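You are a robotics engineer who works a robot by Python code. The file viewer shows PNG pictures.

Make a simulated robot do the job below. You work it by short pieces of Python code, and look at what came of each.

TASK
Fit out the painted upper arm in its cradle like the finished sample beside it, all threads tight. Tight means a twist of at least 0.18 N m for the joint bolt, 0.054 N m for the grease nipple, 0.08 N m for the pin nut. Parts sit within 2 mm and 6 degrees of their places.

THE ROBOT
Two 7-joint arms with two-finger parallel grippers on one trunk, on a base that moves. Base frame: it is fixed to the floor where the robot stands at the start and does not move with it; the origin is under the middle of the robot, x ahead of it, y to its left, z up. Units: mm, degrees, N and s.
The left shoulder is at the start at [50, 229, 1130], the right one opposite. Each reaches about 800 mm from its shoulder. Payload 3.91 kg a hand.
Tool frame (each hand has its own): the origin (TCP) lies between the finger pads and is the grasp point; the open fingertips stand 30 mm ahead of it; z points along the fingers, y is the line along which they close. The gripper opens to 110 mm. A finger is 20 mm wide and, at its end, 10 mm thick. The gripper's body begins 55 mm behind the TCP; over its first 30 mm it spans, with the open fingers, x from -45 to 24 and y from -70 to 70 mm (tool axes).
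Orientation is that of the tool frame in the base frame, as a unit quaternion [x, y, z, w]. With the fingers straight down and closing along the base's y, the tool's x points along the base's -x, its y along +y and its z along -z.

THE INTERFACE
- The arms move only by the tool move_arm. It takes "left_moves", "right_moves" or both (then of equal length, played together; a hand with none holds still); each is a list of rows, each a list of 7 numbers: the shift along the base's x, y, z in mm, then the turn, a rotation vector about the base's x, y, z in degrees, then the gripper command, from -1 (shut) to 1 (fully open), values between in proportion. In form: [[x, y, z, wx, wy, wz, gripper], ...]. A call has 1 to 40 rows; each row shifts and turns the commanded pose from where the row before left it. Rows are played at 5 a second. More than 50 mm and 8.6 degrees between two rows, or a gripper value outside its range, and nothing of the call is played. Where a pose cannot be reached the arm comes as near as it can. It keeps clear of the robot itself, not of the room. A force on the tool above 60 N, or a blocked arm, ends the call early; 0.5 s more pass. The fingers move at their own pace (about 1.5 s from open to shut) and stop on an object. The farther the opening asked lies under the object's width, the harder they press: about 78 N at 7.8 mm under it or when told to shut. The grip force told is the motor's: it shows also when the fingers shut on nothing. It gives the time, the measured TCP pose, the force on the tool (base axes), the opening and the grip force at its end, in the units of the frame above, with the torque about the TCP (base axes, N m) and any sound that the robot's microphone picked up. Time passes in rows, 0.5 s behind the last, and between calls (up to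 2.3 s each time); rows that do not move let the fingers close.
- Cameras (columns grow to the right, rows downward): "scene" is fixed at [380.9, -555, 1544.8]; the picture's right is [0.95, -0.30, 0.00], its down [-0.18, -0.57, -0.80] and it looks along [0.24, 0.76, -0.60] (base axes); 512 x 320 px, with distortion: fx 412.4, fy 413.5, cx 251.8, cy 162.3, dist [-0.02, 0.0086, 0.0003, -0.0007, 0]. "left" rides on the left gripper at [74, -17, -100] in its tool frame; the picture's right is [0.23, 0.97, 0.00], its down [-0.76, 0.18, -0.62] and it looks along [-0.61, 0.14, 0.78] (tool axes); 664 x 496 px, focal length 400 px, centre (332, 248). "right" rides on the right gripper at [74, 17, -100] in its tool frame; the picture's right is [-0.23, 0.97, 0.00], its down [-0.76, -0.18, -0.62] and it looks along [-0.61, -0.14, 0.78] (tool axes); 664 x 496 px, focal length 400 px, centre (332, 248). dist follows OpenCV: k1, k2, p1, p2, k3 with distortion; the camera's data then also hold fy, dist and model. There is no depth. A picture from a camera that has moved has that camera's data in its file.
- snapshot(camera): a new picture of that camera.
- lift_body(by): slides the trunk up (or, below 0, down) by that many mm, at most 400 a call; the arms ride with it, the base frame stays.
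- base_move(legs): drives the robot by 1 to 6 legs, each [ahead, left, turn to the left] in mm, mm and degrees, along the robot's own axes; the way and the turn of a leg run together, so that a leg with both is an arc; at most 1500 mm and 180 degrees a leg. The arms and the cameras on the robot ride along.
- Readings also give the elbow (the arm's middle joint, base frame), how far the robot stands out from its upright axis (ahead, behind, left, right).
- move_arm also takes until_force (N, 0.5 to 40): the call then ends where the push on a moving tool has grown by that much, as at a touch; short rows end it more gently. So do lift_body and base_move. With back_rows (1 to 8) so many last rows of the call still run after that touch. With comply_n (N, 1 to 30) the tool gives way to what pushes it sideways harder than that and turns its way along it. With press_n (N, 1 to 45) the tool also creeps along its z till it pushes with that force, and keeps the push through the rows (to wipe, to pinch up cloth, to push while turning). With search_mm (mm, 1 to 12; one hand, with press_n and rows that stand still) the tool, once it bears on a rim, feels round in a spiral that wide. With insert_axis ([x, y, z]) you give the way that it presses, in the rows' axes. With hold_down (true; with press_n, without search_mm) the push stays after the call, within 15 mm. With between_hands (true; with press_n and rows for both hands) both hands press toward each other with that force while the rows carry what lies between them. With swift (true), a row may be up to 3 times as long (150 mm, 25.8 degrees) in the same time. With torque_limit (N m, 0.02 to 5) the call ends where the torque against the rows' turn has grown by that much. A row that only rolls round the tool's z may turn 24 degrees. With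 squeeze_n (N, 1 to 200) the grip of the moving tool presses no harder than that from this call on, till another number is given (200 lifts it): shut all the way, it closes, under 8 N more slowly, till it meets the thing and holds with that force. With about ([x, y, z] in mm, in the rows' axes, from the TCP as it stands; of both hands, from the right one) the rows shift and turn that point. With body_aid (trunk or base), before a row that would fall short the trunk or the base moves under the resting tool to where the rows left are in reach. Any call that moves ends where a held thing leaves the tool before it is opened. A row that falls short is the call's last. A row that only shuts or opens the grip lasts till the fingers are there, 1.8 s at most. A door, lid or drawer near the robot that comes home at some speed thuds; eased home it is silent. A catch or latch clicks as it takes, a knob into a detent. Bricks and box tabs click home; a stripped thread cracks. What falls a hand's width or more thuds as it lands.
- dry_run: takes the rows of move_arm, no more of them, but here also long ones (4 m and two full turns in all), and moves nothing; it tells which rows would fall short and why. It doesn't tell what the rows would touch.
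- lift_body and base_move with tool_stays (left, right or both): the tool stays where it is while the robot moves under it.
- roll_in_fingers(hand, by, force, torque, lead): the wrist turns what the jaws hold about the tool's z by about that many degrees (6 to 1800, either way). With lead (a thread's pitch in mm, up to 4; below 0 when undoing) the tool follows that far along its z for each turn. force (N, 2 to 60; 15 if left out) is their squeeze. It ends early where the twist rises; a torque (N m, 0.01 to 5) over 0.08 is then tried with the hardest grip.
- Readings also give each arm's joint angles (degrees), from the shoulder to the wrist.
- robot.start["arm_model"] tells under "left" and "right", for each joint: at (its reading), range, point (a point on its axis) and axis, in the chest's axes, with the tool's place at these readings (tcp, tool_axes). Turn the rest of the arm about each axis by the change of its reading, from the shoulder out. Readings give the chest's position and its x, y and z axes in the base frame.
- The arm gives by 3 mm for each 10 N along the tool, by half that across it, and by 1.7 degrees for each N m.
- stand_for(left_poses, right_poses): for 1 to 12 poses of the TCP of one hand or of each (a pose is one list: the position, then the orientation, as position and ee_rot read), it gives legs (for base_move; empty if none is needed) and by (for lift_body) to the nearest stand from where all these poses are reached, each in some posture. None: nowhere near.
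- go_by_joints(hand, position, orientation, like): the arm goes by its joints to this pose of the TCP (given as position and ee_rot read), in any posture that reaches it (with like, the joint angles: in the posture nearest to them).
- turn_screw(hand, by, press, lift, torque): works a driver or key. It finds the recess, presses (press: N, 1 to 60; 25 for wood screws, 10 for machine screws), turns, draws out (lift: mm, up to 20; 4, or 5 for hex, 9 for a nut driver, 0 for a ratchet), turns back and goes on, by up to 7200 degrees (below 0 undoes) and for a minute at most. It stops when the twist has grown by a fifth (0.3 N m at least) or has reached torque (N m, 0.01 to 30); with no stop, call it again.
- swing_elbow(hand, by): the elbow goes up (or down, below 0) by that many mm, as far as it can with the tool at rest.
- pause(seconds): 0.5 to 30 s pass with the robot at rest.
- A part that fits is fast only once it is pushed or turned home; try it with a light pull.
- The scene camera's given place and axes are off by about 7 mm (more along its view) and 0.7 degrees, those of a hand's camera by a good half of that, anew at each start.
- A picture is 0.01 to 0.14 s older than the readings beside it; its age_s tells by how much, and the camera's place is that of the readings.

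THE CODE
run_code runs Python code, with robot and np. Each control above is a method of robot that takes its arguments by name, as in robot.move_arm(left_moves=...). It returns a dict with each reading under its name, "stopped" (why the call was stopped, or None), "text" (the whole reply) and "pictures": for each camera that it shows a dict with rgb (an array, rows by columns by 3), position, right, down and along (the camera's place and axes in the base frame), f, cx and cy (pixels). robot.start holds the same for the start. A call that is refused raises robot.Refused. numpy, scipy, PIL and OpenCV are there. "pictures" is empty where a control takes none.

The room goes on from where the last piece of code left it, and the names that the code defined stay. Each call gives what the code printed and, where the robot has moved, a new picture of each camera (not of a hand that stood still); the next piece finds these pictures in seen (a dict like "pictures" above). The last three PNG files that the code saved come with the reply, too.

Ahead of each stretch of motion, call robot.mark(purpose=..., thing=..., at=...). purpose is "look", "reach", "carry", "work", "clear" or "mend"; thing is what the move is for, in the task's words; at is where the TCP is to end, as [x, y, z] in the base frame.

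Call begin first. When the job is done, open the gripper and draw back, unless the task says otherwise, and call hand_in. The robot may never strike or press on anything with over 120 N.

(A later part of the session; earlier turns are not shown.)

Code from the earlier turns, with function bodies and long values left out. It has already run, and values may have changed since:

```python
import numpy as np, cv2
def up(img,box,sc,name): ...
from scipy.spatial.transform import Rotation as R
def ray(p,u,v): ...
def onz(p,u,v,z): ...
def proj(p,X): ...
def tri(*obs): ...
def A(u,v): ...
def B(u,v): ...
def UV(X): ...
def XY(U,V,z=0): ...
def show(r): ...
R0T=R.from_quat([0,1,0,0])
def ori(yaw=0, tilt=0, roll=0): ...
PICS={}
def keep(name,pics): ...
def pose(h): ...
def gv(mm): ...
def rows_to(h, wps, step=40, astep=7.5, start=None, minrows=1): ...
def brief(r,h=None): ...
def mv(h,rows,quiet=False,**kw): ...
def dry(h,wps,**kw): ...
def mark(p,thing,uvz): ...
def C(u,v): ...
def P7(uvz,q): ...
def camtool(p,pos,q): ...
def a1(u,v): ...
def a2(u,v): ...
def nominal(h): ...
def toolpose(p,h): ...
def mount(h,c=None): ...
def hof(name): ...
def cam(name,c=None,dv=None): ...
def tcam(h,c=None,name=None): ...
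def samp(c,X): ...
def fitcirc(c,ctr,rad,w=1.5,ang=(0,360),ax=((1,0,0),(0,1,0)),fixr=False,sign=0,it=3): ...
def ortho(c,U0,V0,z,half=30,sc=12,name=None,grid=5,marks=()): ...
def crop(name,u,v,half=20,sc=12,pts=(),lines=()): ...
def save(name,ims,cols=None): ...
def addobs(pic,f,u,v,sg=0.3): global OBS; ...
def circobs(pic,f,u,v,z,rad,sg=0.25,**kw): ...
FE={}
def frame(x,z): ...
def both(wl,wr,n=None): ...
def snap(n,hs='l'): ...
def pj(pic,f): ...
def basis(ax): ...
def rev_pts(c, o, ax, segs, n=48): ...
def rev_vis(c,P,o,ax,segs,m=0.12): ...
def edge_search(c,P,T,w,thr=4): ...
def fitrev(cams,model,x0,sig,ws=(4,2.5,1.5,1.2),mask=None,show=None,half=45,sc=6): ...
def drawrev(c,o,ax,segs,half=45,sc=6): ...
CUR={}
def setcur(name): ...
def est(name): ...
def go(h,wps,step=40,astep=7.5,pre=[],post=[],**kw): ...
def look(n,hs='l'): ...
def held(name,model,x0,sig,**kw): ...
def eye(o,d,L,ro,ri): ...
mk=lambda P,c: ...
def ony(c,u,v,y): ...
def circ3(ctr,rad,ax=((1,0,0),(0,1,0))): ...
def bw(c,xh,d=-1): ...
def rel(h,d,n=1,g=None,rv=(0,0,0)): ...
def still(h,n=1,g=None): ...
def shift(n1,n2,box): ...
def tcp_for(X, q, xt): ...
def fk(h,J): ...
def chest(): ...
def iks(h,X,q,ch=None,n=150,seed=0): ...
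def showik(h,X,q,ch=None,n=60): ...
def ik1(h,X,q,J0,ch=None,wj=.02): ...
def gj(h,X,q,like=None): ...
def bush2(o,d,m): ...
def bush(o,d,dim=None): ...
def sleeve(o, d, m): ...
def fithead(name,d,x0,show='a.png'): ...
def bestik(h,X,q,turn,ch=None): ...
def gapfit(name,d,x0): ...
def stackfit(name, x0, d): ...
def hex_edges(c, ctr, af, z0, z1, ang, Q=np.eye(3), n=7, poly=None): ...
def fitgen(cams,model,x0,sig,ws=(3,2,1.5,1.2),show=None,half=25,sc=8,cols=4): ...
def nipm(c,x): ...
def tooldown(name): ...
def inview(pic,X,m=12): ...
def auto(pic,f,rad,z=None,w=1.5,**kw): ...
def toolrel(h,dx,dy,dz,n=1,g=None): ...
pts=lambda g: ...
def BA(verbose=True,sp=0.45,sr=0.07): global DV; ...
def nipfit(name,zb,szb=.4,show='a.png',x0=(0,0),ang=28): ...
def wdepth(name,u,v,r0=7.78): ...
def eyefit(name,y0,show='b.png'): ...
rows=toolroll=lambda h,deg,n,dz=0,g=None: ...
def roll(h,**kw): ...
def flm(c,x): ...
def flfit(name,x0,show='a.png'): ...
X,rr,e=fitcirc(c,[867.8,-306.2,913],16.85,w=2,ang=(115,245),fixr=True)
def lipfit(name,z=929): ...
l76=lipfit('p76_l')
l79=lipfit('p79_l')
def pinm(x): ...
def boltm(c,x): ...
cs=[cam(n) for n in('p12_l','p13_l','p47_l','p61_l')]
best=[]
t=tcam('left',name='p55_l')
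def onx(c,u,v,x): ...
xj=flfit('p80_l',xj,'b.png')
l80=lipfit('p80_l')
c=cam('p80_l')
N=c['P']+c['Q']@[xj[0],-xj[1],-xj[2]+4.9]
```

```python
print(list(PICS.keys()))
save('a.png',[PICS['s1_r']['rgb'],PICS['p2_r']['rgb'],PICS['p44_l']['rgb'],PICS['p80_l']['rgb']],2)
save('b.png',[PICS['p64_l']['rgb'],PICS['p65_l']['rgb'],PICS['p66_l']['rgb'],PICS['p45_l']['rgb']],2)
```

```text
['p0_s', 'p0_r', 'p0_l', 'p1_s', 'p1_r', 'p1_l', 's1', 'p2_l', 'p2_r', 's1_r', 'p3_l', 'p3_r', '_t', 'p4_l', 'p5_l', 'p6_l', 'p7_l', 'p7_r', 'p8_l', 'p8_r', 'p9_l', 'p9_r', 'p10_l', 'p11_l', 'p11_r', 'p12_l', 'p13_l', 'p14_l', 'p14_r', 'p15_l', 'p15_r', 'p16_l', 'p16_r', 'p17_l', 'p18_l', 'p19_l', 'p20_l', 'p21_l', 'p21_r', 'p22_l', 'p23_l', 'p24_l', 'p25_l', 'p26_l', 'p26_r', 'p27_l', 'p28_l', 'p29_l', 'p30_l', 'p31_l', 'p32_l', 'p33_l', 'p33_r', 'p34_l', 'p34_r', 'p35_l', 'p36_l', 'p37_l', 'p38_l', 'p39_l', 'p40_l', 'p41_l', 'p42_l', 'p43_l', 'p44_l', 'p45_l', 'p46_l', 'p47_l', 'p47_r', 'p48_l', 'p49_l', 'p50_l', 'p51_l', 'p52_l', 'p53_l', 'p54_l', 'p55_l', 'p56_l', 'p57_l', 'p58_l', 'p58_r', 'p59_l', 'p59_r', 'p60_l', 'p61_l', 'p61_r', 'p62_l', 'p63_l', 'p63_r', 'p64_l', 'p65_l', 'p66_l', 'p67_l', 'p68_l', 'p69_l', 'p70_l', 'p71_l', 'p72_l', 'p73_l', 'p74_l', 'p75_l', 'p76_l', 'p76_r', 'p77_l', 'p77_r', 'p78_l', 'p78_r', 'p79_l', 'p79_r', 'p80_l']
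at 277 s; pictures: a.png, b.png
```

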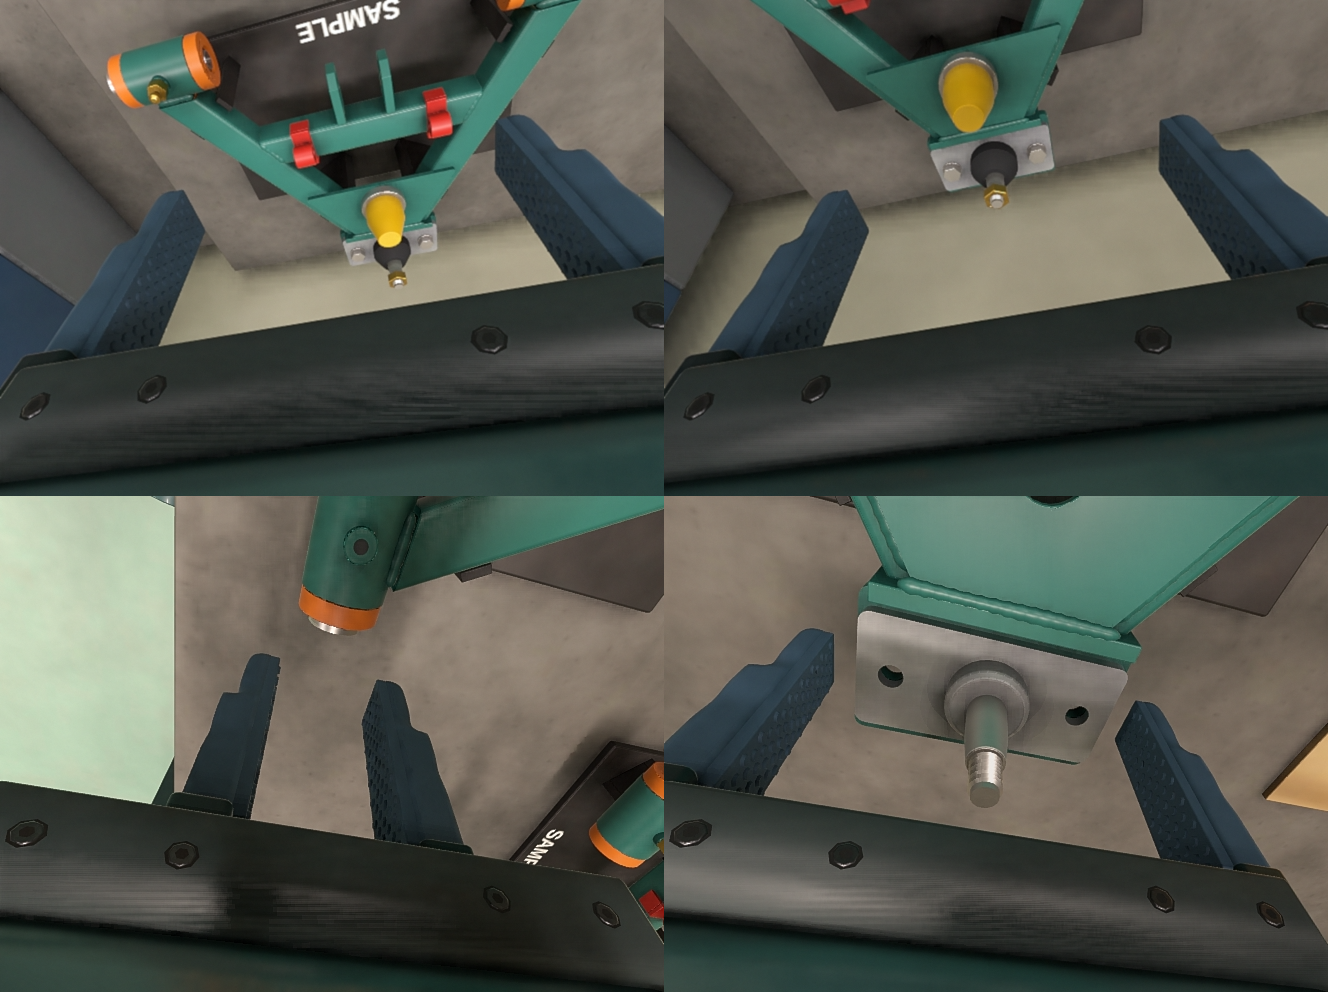

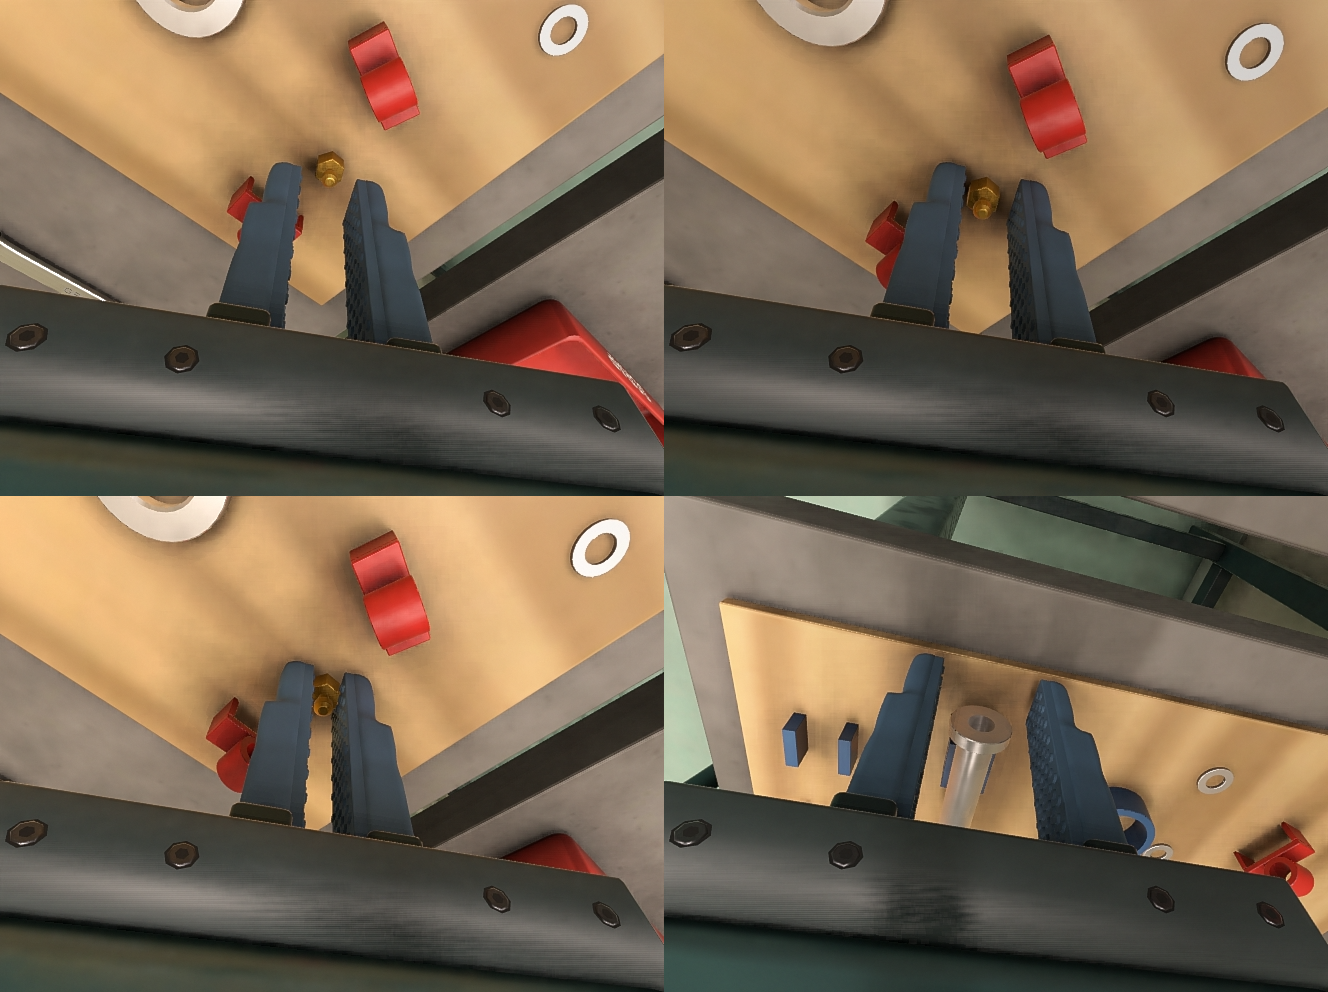

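```python
save('a.png',[crop('p2_r',325,130,(80,90),6),crop('s1_r',390,240,(60,60),8)],2)
save('b.png',[crop('s1_r',304,143,(32,35),14),crop('s1_r',437,113,(32,35),14)],2)
```

```text
at 277 s; pictures: a.png, b.png
```

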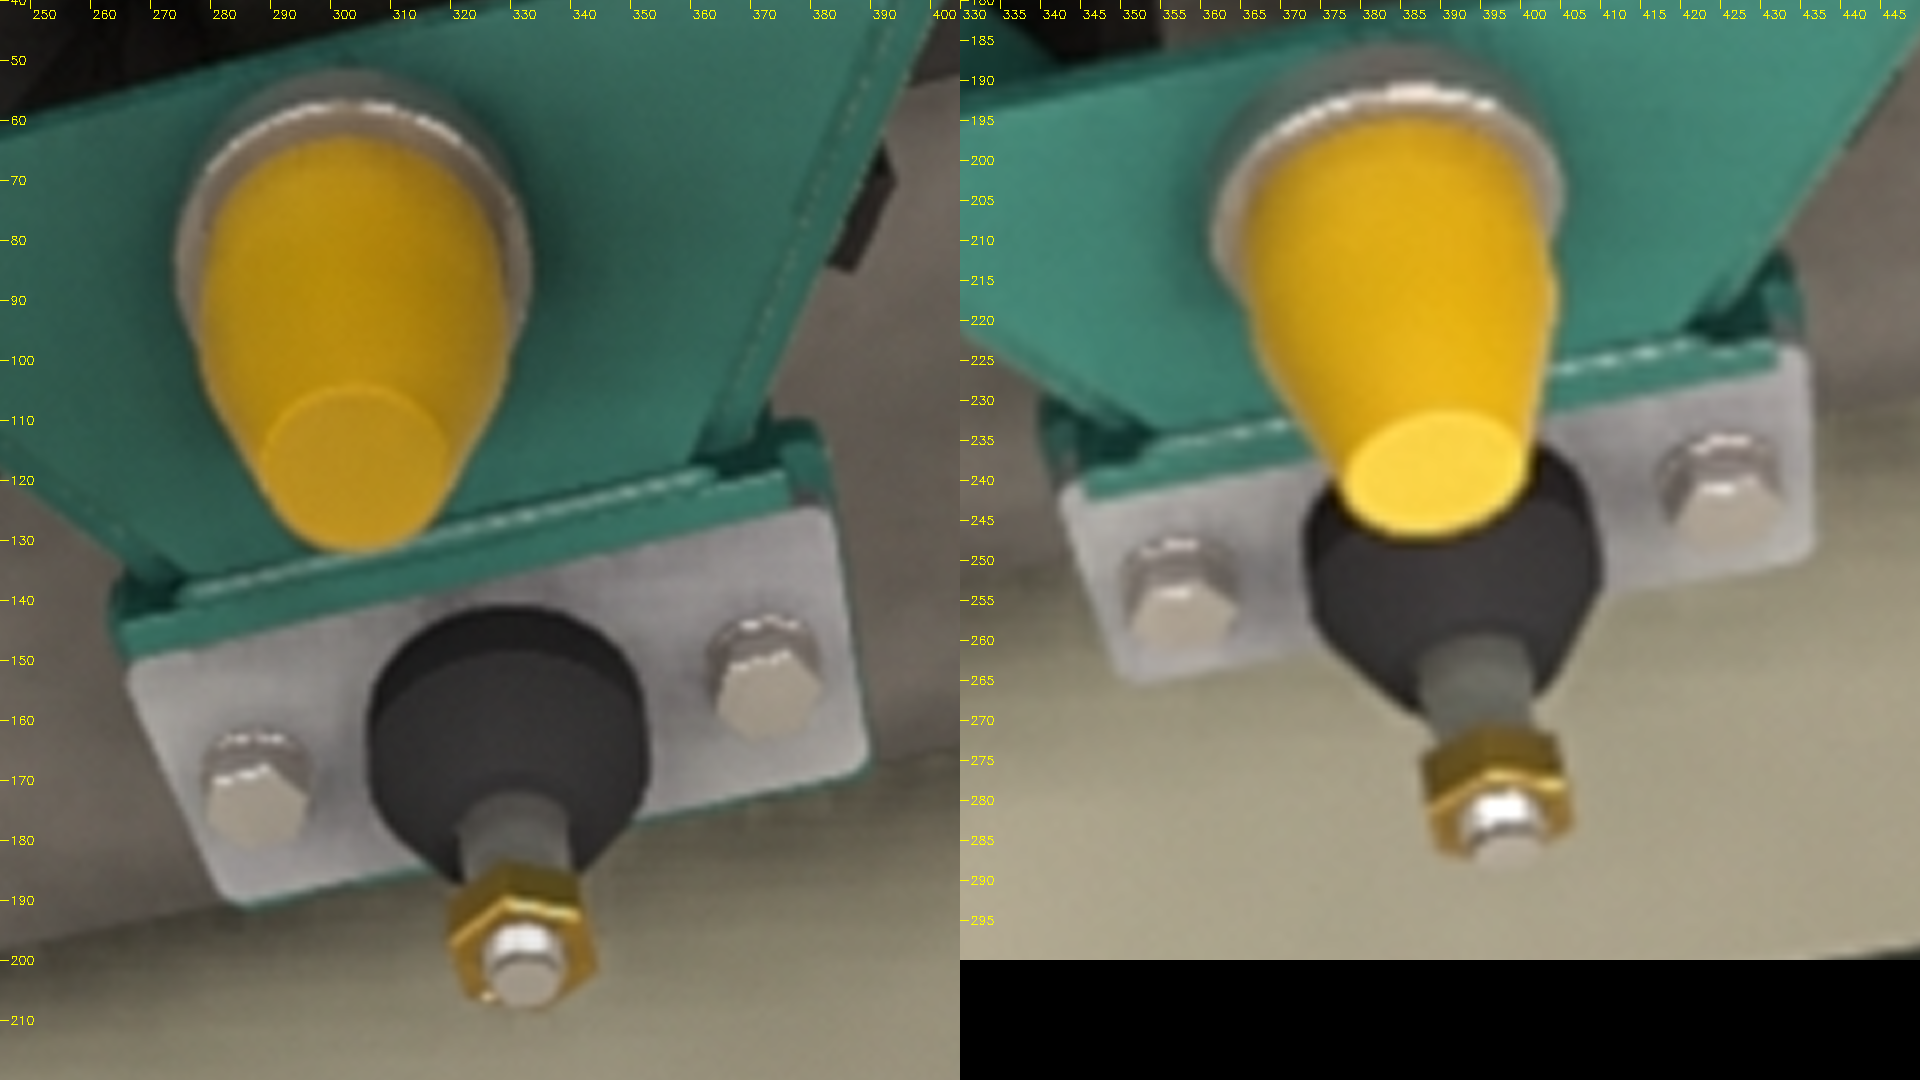

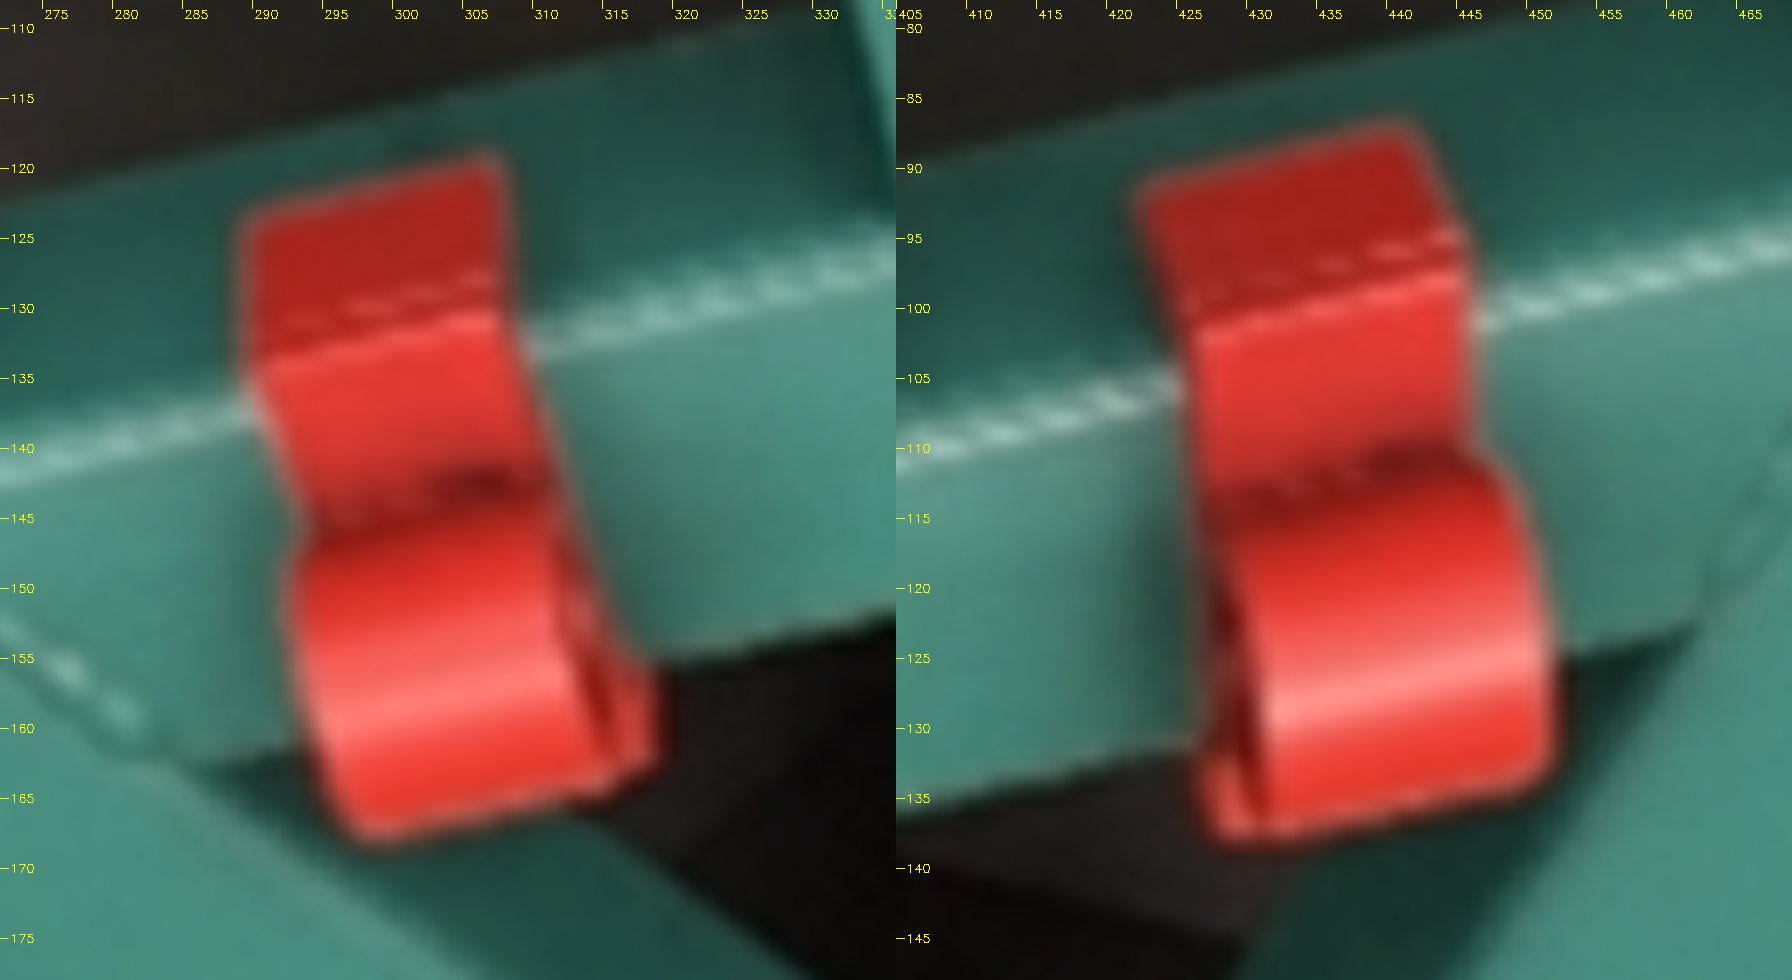

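```python
w1=FE['w1']
mark('reach','small washer',(w1[0],w1[1],877))
r=go('left',[((868,-304,1008),ori(0),1.0,33),((850,-230,1015),ori(0),gv(27)),((795,110,965),ori(0),gv(27),45),((w1[0],w1[1],915),ori(0),gv(27),30),((w1[0],w1[1],889),ori(0),gv(27),13)])
look('p81')
c=cam('p81_l')
X,rr,e=fitcirc(c,[w1[0],w1[1],847.7],7.9,w=2);print(X,rr,e,'TCP',c['P'])
print(wdepth('p81_l',*proj(c,X)[0],7.9))
```

```text
left UVz [789.39 152.71 889.4 ] rotvec [-0.18  0.27  0.26] F [0.78 0.33 0.6 ] T [ 0.01 -0.04  0.  ] gap 26.7 gf 0.1 elbow [ 505.    198.15 1173.2 ] J [49.6, 82.7, -67.8, 88.7, 85.8, -72.2, 13.0]
t 280.8 stopped None chest [ 343.1  -320.03 1204.1 ]
  > left joints allow a turn about the tool's z of: [180.0, -150.0]
p81 l pic pose [789.53 152.03 887.97] [-0.22  0.2   0.32]
[788.35 152.65 847.7 ] 7.913510628850339 0.004897640209282628 TCP [789.46 152.37 888.69]
(np.float64(40.48151706597329), np.float64(7.253517238358871), 0.0048204260198909665)
at 281 s; pictures: scene, left
```

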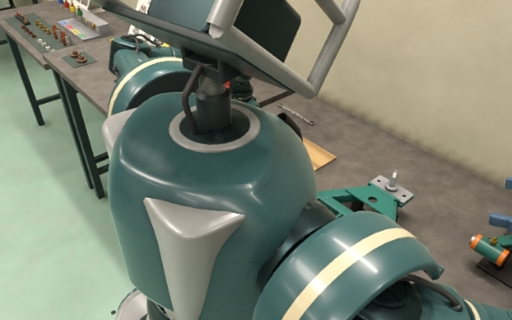

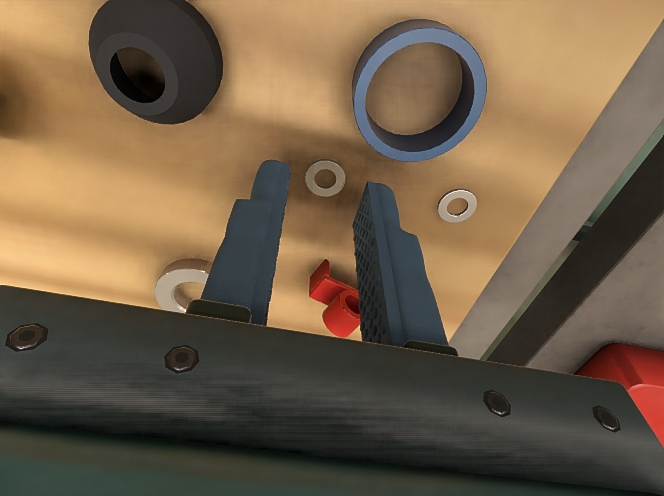

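```python
r=go('left',[((788.35,152.65,879),ori(0),gv(22),5),((788.35,152.65,874),ori(0),gv(22),0.63)],until_force=2)
look('p82')
r=robot.pause(seconds=0.5) if False else r
c=cam('p82_l')
t=tooldown('p82_l');X,rr,e=fitcirc(t,onz(t,*proj(c,[788.35,152.65,847.7])[0],-28.5),7.9,w=2);print(X,rr,e)
save('a.png',crop('p82_l',323,194,(60,45),8))
```

```text
left UVz [785.53 155.45 875.8 ] rotvec [-0.13 -0.68 -0.32] F [ 0.5  -0.63  0.1 ] T [0.02 0.03 0.01] gap 21.8 gf 0.2 elbow [ 505.55  199.77 1171.2 ] J [48.1, 82.7, -68.5, 88.5, 85.4, -69.2, 12.6]
t 283.4 stopped stopped in row 10 (left hand): the force on the tool changed by as much as was asked; the commanded pose now lies on the row's line, as far along as the tool got chest [ 343.1  -320.03 1204.1 ]
  > left joints allow a turn about the tool's z of: [180.0, -160.0]
  > stopped in row 10 (left hand): the force on the tool changed by as much as was asked; the commanded pose now lies on the row's line, as far along as the tool got
p82 l pic pose [787.18 154.71 876.48] [-0.16 -0.56 -0.24]
[ -1.16   0.66 -28.5 ] 7.957261640545417 0.00152934461679477
at 283 s; pictures: scene, left, a.png
```

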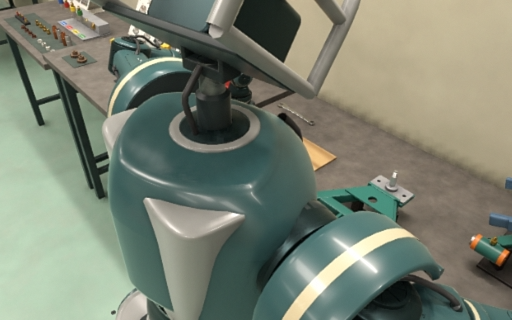

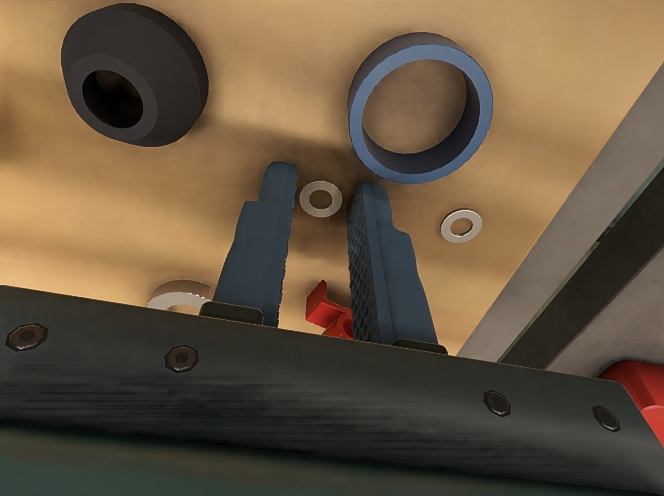

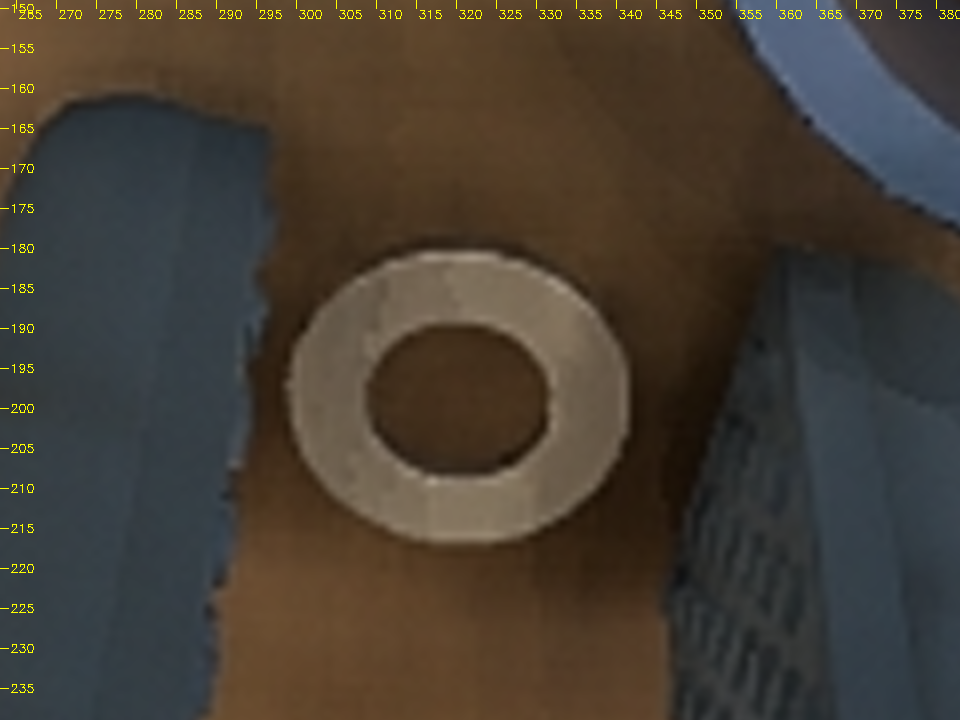

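```python
CUR.clear()
r=mv('left',still('left',1,-1),squeeze_n=15)
snap('p83')
t=tooldown('p83_l');X,rr,e=fitcirc(t,[-1.1,0,-28.5],7.9,w=1.5);print(X,rr,e)
save('a.png',crop('p83_l',323,194,(60,45),8))
```

```text
left UVz [785.87 155.21 875.9 ] rotvec [-0.13 -0.68 -0.32] F [-0.09  0.04  0.1 ] T [ 0.01 -0.04  0.01] gap 14.3 gf 12.5 elbow [ 505.55  199.77 1171.2 ] J [48.1, 82.6, -68.5, 88.5, 85.3, -69.2, 12.6]
t 284.1 stopped None chest [ 343.1  -320.03 1204.1 ]
  > left_mean force: [0.1, -0.12, 0.09]
  > right_mean force: [-0.08, 0.14, -0.2]
  > left joints allow a turn about the tool's z of: [180.0, -160.0]
p83 l pic pose [787.48 154.53 876.57] [-0.14 -0.55 -0.23]
[ -1.43  -0.24 -28.5 ] 8.016129578800799 0.09606318560679261
at 284 s; pictures: scene, left, a.png
```

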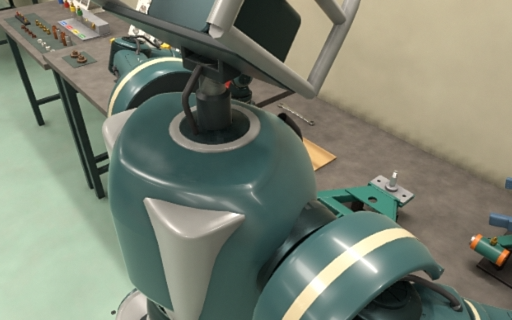

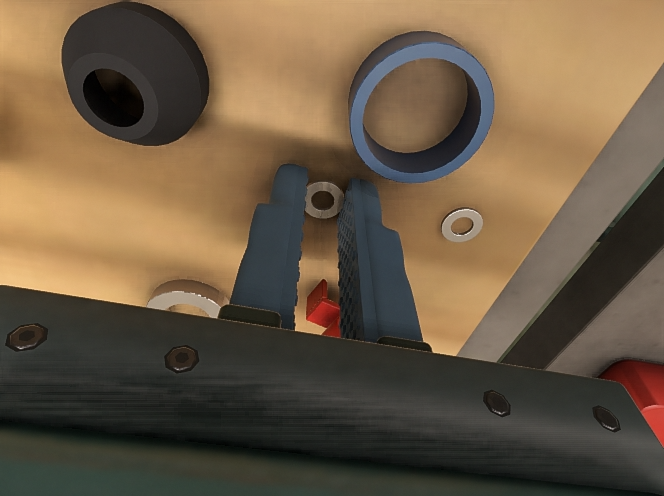

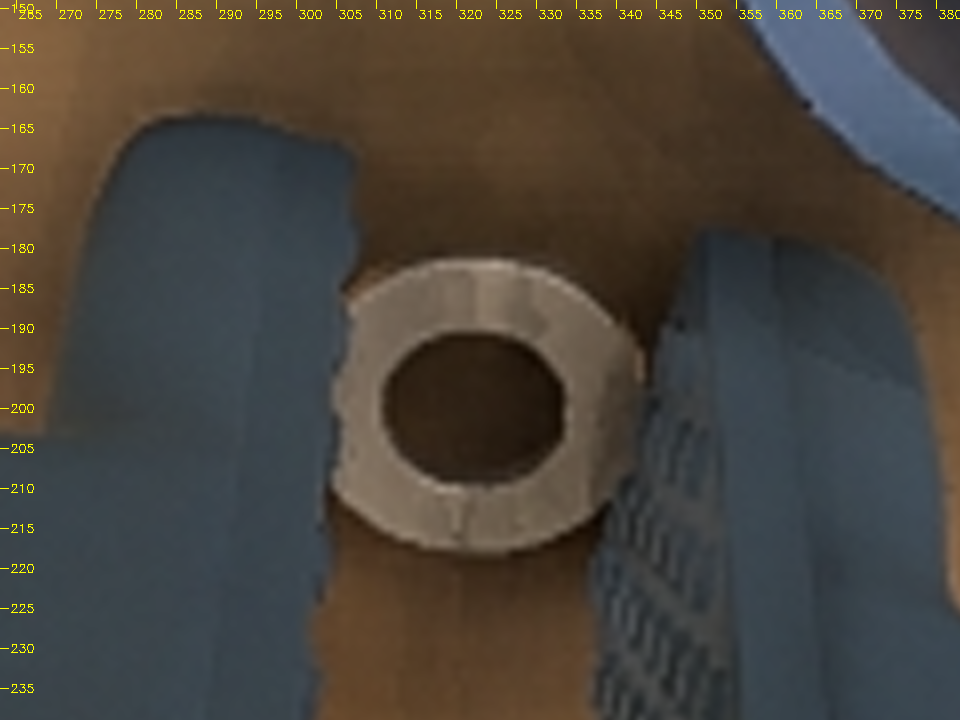

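```python
hL=FE['hL'];hR=FE['hR']
xt=[-1.43,0.1,28.5]
T=tcp_for([hL[0],hL[1],919.4],ori(-90),xt);print(T)
mark('carry','small washer',T)
r=go('left',[((787,153,900),ori(0),-1,12),((800,100,960),ori(-12),-1,35),((860,-215,985),ori(-84),-1,35),((T[0],T[1],972),ori(-90),-1,25),((T[0],T[1],954),ori(-90),-1,9)])
look('p84','lr')
save('a.png',crop('p84_l',323,194,(70,55),7))
```

```text
[ 867.69 -269.76  947.9 ]
left UVz [ 869.49 -272.35  954.6 ] rotvec [  0.3    0.2  -89.98] F [ 0.04  0.09 -0.2 ] T [-0.01  0.03  0.01] gap 14.3 gf 12.9 elbow [ 707.87  -21.54 1115.4 ] J [71.0, 24.7, -72.6, 82.1, 71.3, -96.7, -29.1]
t 288.6 stopped None chest [ 340.91 -319.04 1207.5 ]
  > left joints allow a turn about the tool's z of: [140.0, -210.0]
p84 l pic pose [ 870.19 -271.58  956.32] [  0.36   0.26 -89.87]
p84 r pic pose [ 841.19 -550.97 1060.05] [ 50.81  62.5  -66.62]
at 289 s; pictures: scene, left, a.png
```

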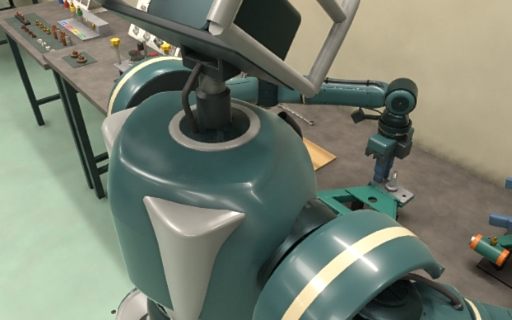

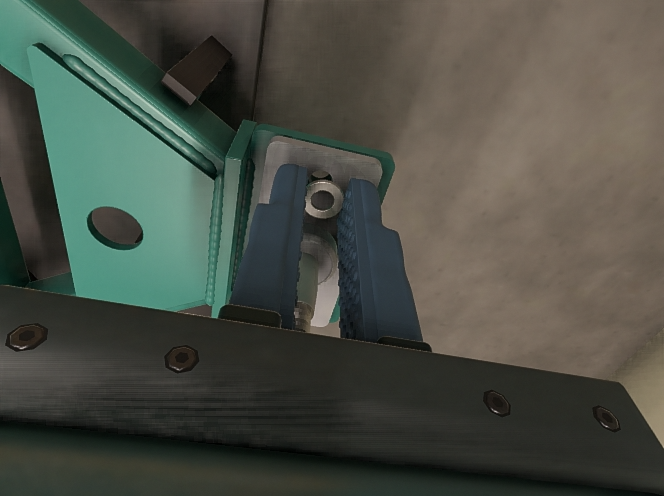

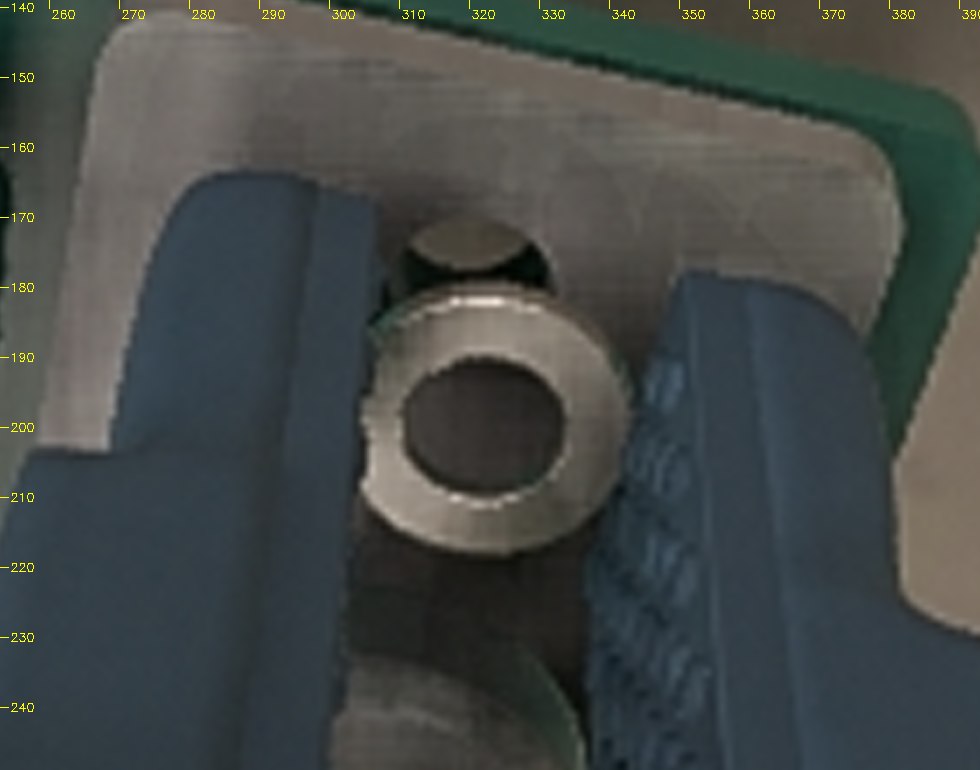

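```python
c=cam('p84_l');print(c['P'])
print('G',fitcirc(c,FE['G'],10.1,w=2.5))
X,rr,e=fitcirc(c,[hL[0],hL[1],917.9],4.4,w=2,ang=(30,150),fixr=True);print('hole',X,rr,e)
Xw=c['P']+c['Q']@np.array(xt);print('washer',Xw)
save('a.png',crop('p84_l',323,190,(40,35),12,lines=[proj(c,circ3(X,4.4)),proj(c,circ3(Xw,4.4))]))
```

```text
[ 869.84 -271.97  955.46]
G (array([ 793.69, -305.62,  926.46]), np.float64(10.500643099580635), 0.0)
hole [ 870.06 -274.41  917.9 ] 4.4 0.2155812626423157
washer [ 869.97 -273.22  926.95]
at 289 s; pictures: a.png
```

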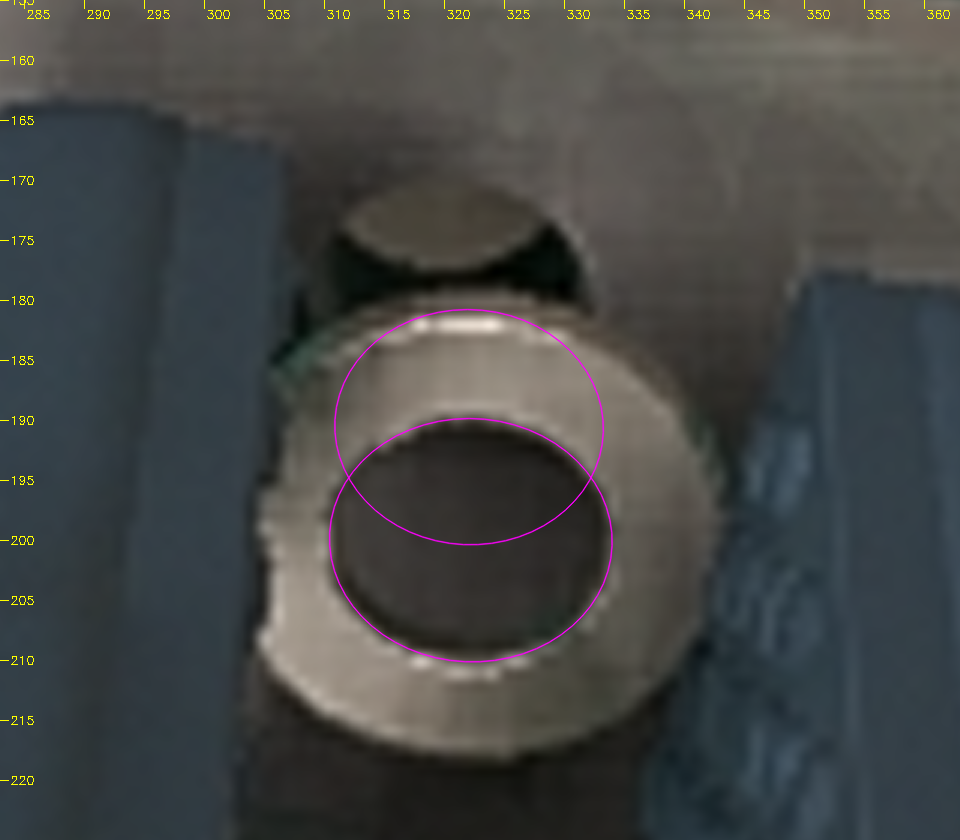

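```python
X=onz(c,320.5,179.6,917.9);print(X)
X,rr,e=fitcirc(c,X,4.42,w=.6,ang=(20,160),fixr=True);print('hole',X,rr,e)
save('a.png',crop('p84_l',323,190,(40,35),12,lines=[proj(c,circ3(X,4.4)),proj(c,circ3(Xw,4.4))]))
```

```text
[ 868.37 -269.78  917.9 ]
hole [ 868.39 -270.06  917.9 ] 4.42 0.0396603945123859
at 289 s; pictures: a.png
```

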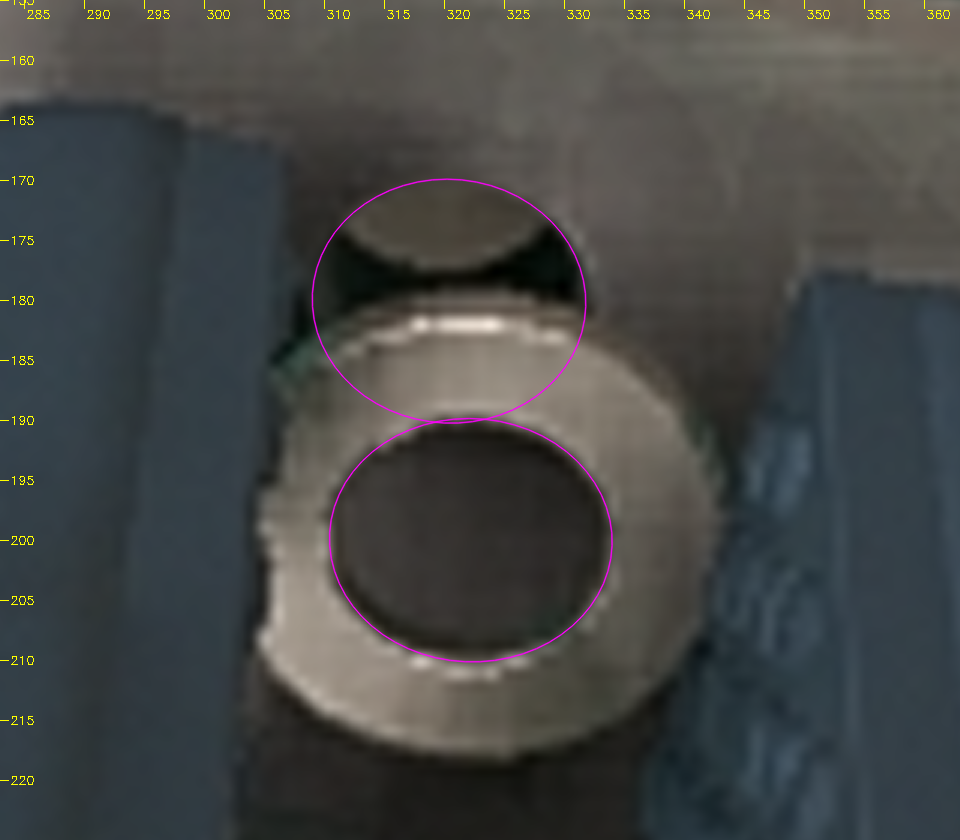

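```python
CUR.clear()
r=mv('left',rel('left',(-1.6,2.8,-4),2)+rel('left',(0,0,-2),2))
look('p85')
c=cam('p85_l');print(c['P']);Xw=c['P']+c['Q']@np.array(xt);print('washer',Xw)
print('G',fitcirc(c,FE['G'],10.1,w=2.5))
save('a.png',crop('p85_l',323,195,(40,35),12,lines=[proj(c,circ3([hL[0],hL[1],917.9],4.4))]))
```

```text
left UVz [ 867.16 -270.11  949.2 ] rotvec [  0.42   0.18 -89.82] F [-0.13 -0.59  0.  ] T [-0.02  0.03 -0.02] gap 14.3 gf 12.5 elbow [ 703.6  -16.9 1117.6] J [70.3, 25.4, -72.7, 82.9, 70.9, -96.3, -28.8]
t 289.6 stopped None chest [ 340.82 -319.   1207.5 ]
  > left joints allow a turn about the tool's z of: [140.0, -210.0]
p85 l pic pose [ 868.29 -271.02  948.56] [  0.44   0.27 -89.88]
[ 867.72 -270.56  948.88]
washer [ 867.89 -271.79  920.37]
G (array([ 794.79, -305.52,  926.46]), np.float64(10.373014430788531), 0.0)
at 290 s; pictures: scene, left, a.png
```

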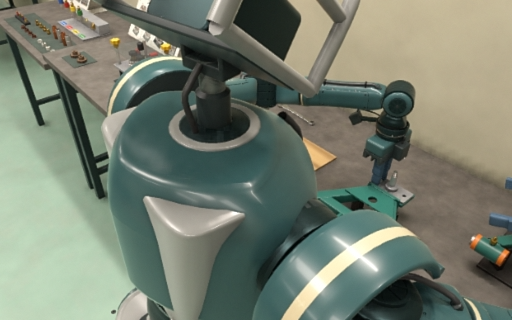

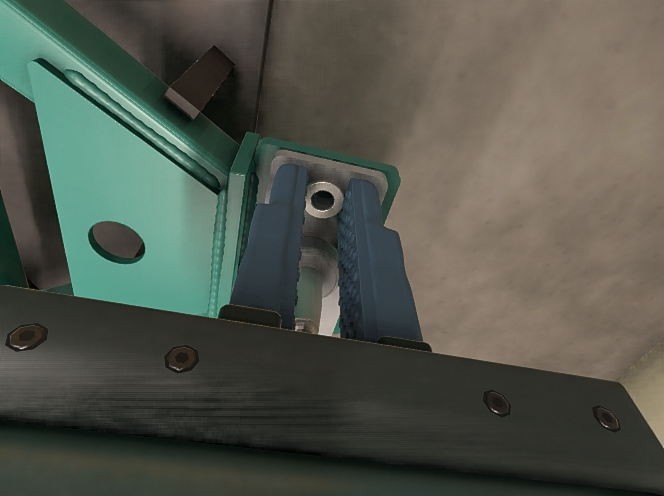

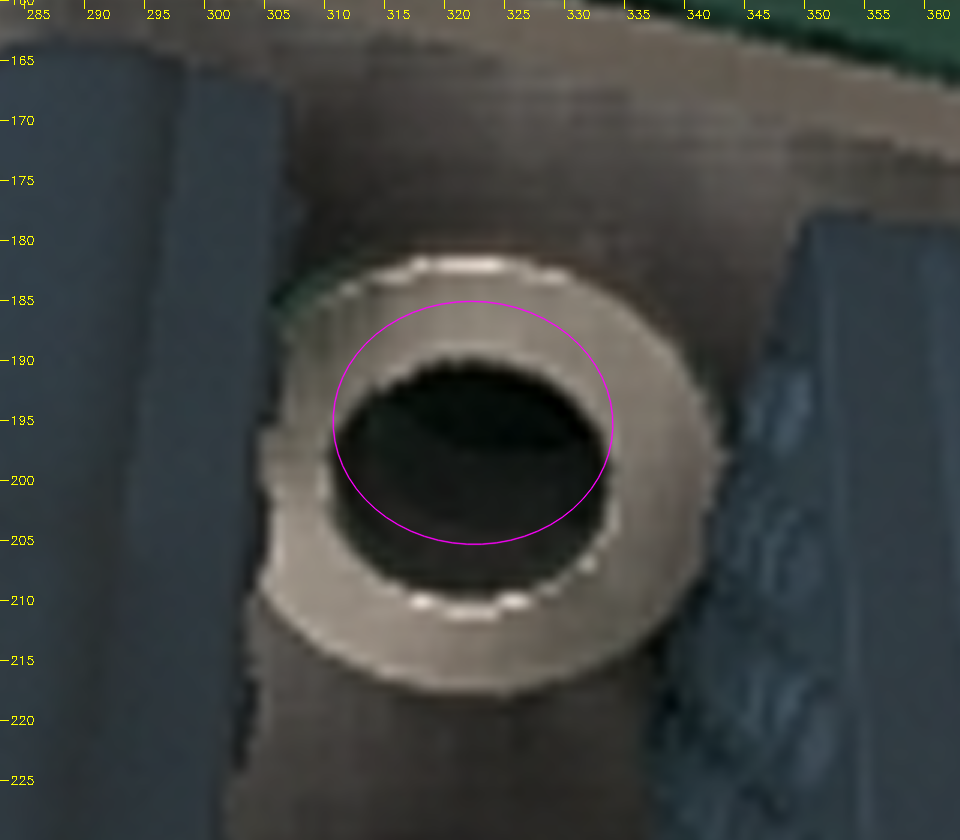

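```python
def fingermask(name):
    im=PICS[name]['rgb'].astype(int)
    m=((im[...,2]-im[...,0]>12)&(im[...,2]-im[...,1]>4)).astype(np.uint8)
    m=cv2.morphologyEx(m,cv2.MORPH_CLOSE,np.ones((5,5),np.uint8))
    m=cv2.morphologyEx(m,cv2.MORPH_OPEN,np.ones((3,3),np.uint8))
    yy,xx=np.mgrid[:496,:664];m[yy>283+xx*0.155]=1
    return m
def flfit2(name,show='a.png',extra=None,half=110,sc=4,dil=7,holes=True):
    c0=cam(name);M=fingermask(name)
    if extra is not None: 
        for e in extra: cv2.circle(M,(int(e[0]),int(e[1])),int(e[2]),1,-1)
    M=cv2.dilate(M,np.ones((dil,dil),np.uint8))
    def m(c,x):
        P,T,v=flm(c,[x[0],x[1],93.95,44.2,x[2]-4.9,x[2],x[3]])
        a=np.linspace(0,2*np.pi,16,endpoint=False);D=np.c_[np.cos(a),np.sin(a),0*a];ca,sa=np.cos(np.radians(x[3])),np.sin(np.radians(x[3]))
        for s_ in(-35,35):
            P=np.vstack([P,4.42*D+[x[0]-sa*s_,x[1]+ca*s_,x[2]]]);T=np.vstack([T,np.cross([0,0,1],D)]);v=np.r_[v,np.full(16,holes)]
        a=np.linspace(0,2*np.pi,40,endpoint=False);D=np.c_[np.cos(a),np.sin(a),0*a]
        P=np.vstack([P,x[6]*D+[x[0]-74+x[4],x[1]+x[5],x[2]+8.55]]);T=np.vstack([T,np.cross([0,0,1],D)]);v=np.r_[v,np.ones(40,bool)]
        uv=np.round(proj(c,P)).astype(int);ins=(uv[:,0]>3)&(uv[:,0]<660)&(uv[:,1]>3)&(uv[:,1]<492)
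        v=v&ins;v[ins]&=M[uv[ins,1],uv[ins,0]]==0
        return P,T,v
    return fitgen([c0],m,[867.8,-306.2,917.9,0,0,0,10.1],[2,2,2,.5,1,1,.3],ws=(5,3,2,1.5,1.2),show=show,half=half,sc=sc)
x84=flfit2('p84_l',show='a.png',extra=[(322,199,22),(320,265,38)],half=170,sc=3)
x85=flfit2('p85_l',show='b.png',extra=[(322,199,22),(320,265,38)],half=170,sc=3)
```

```text
fit [ 868.33 -304.76  918.48   -0.18   -0.39   -0.4    10.46] med 0.08 n 88
fit [ 868.21 -305.26  918.61   -0.17    0.9     0.35   10.32] med 0.08 n 85
at 290 s; pictures: a.png, b.png
```

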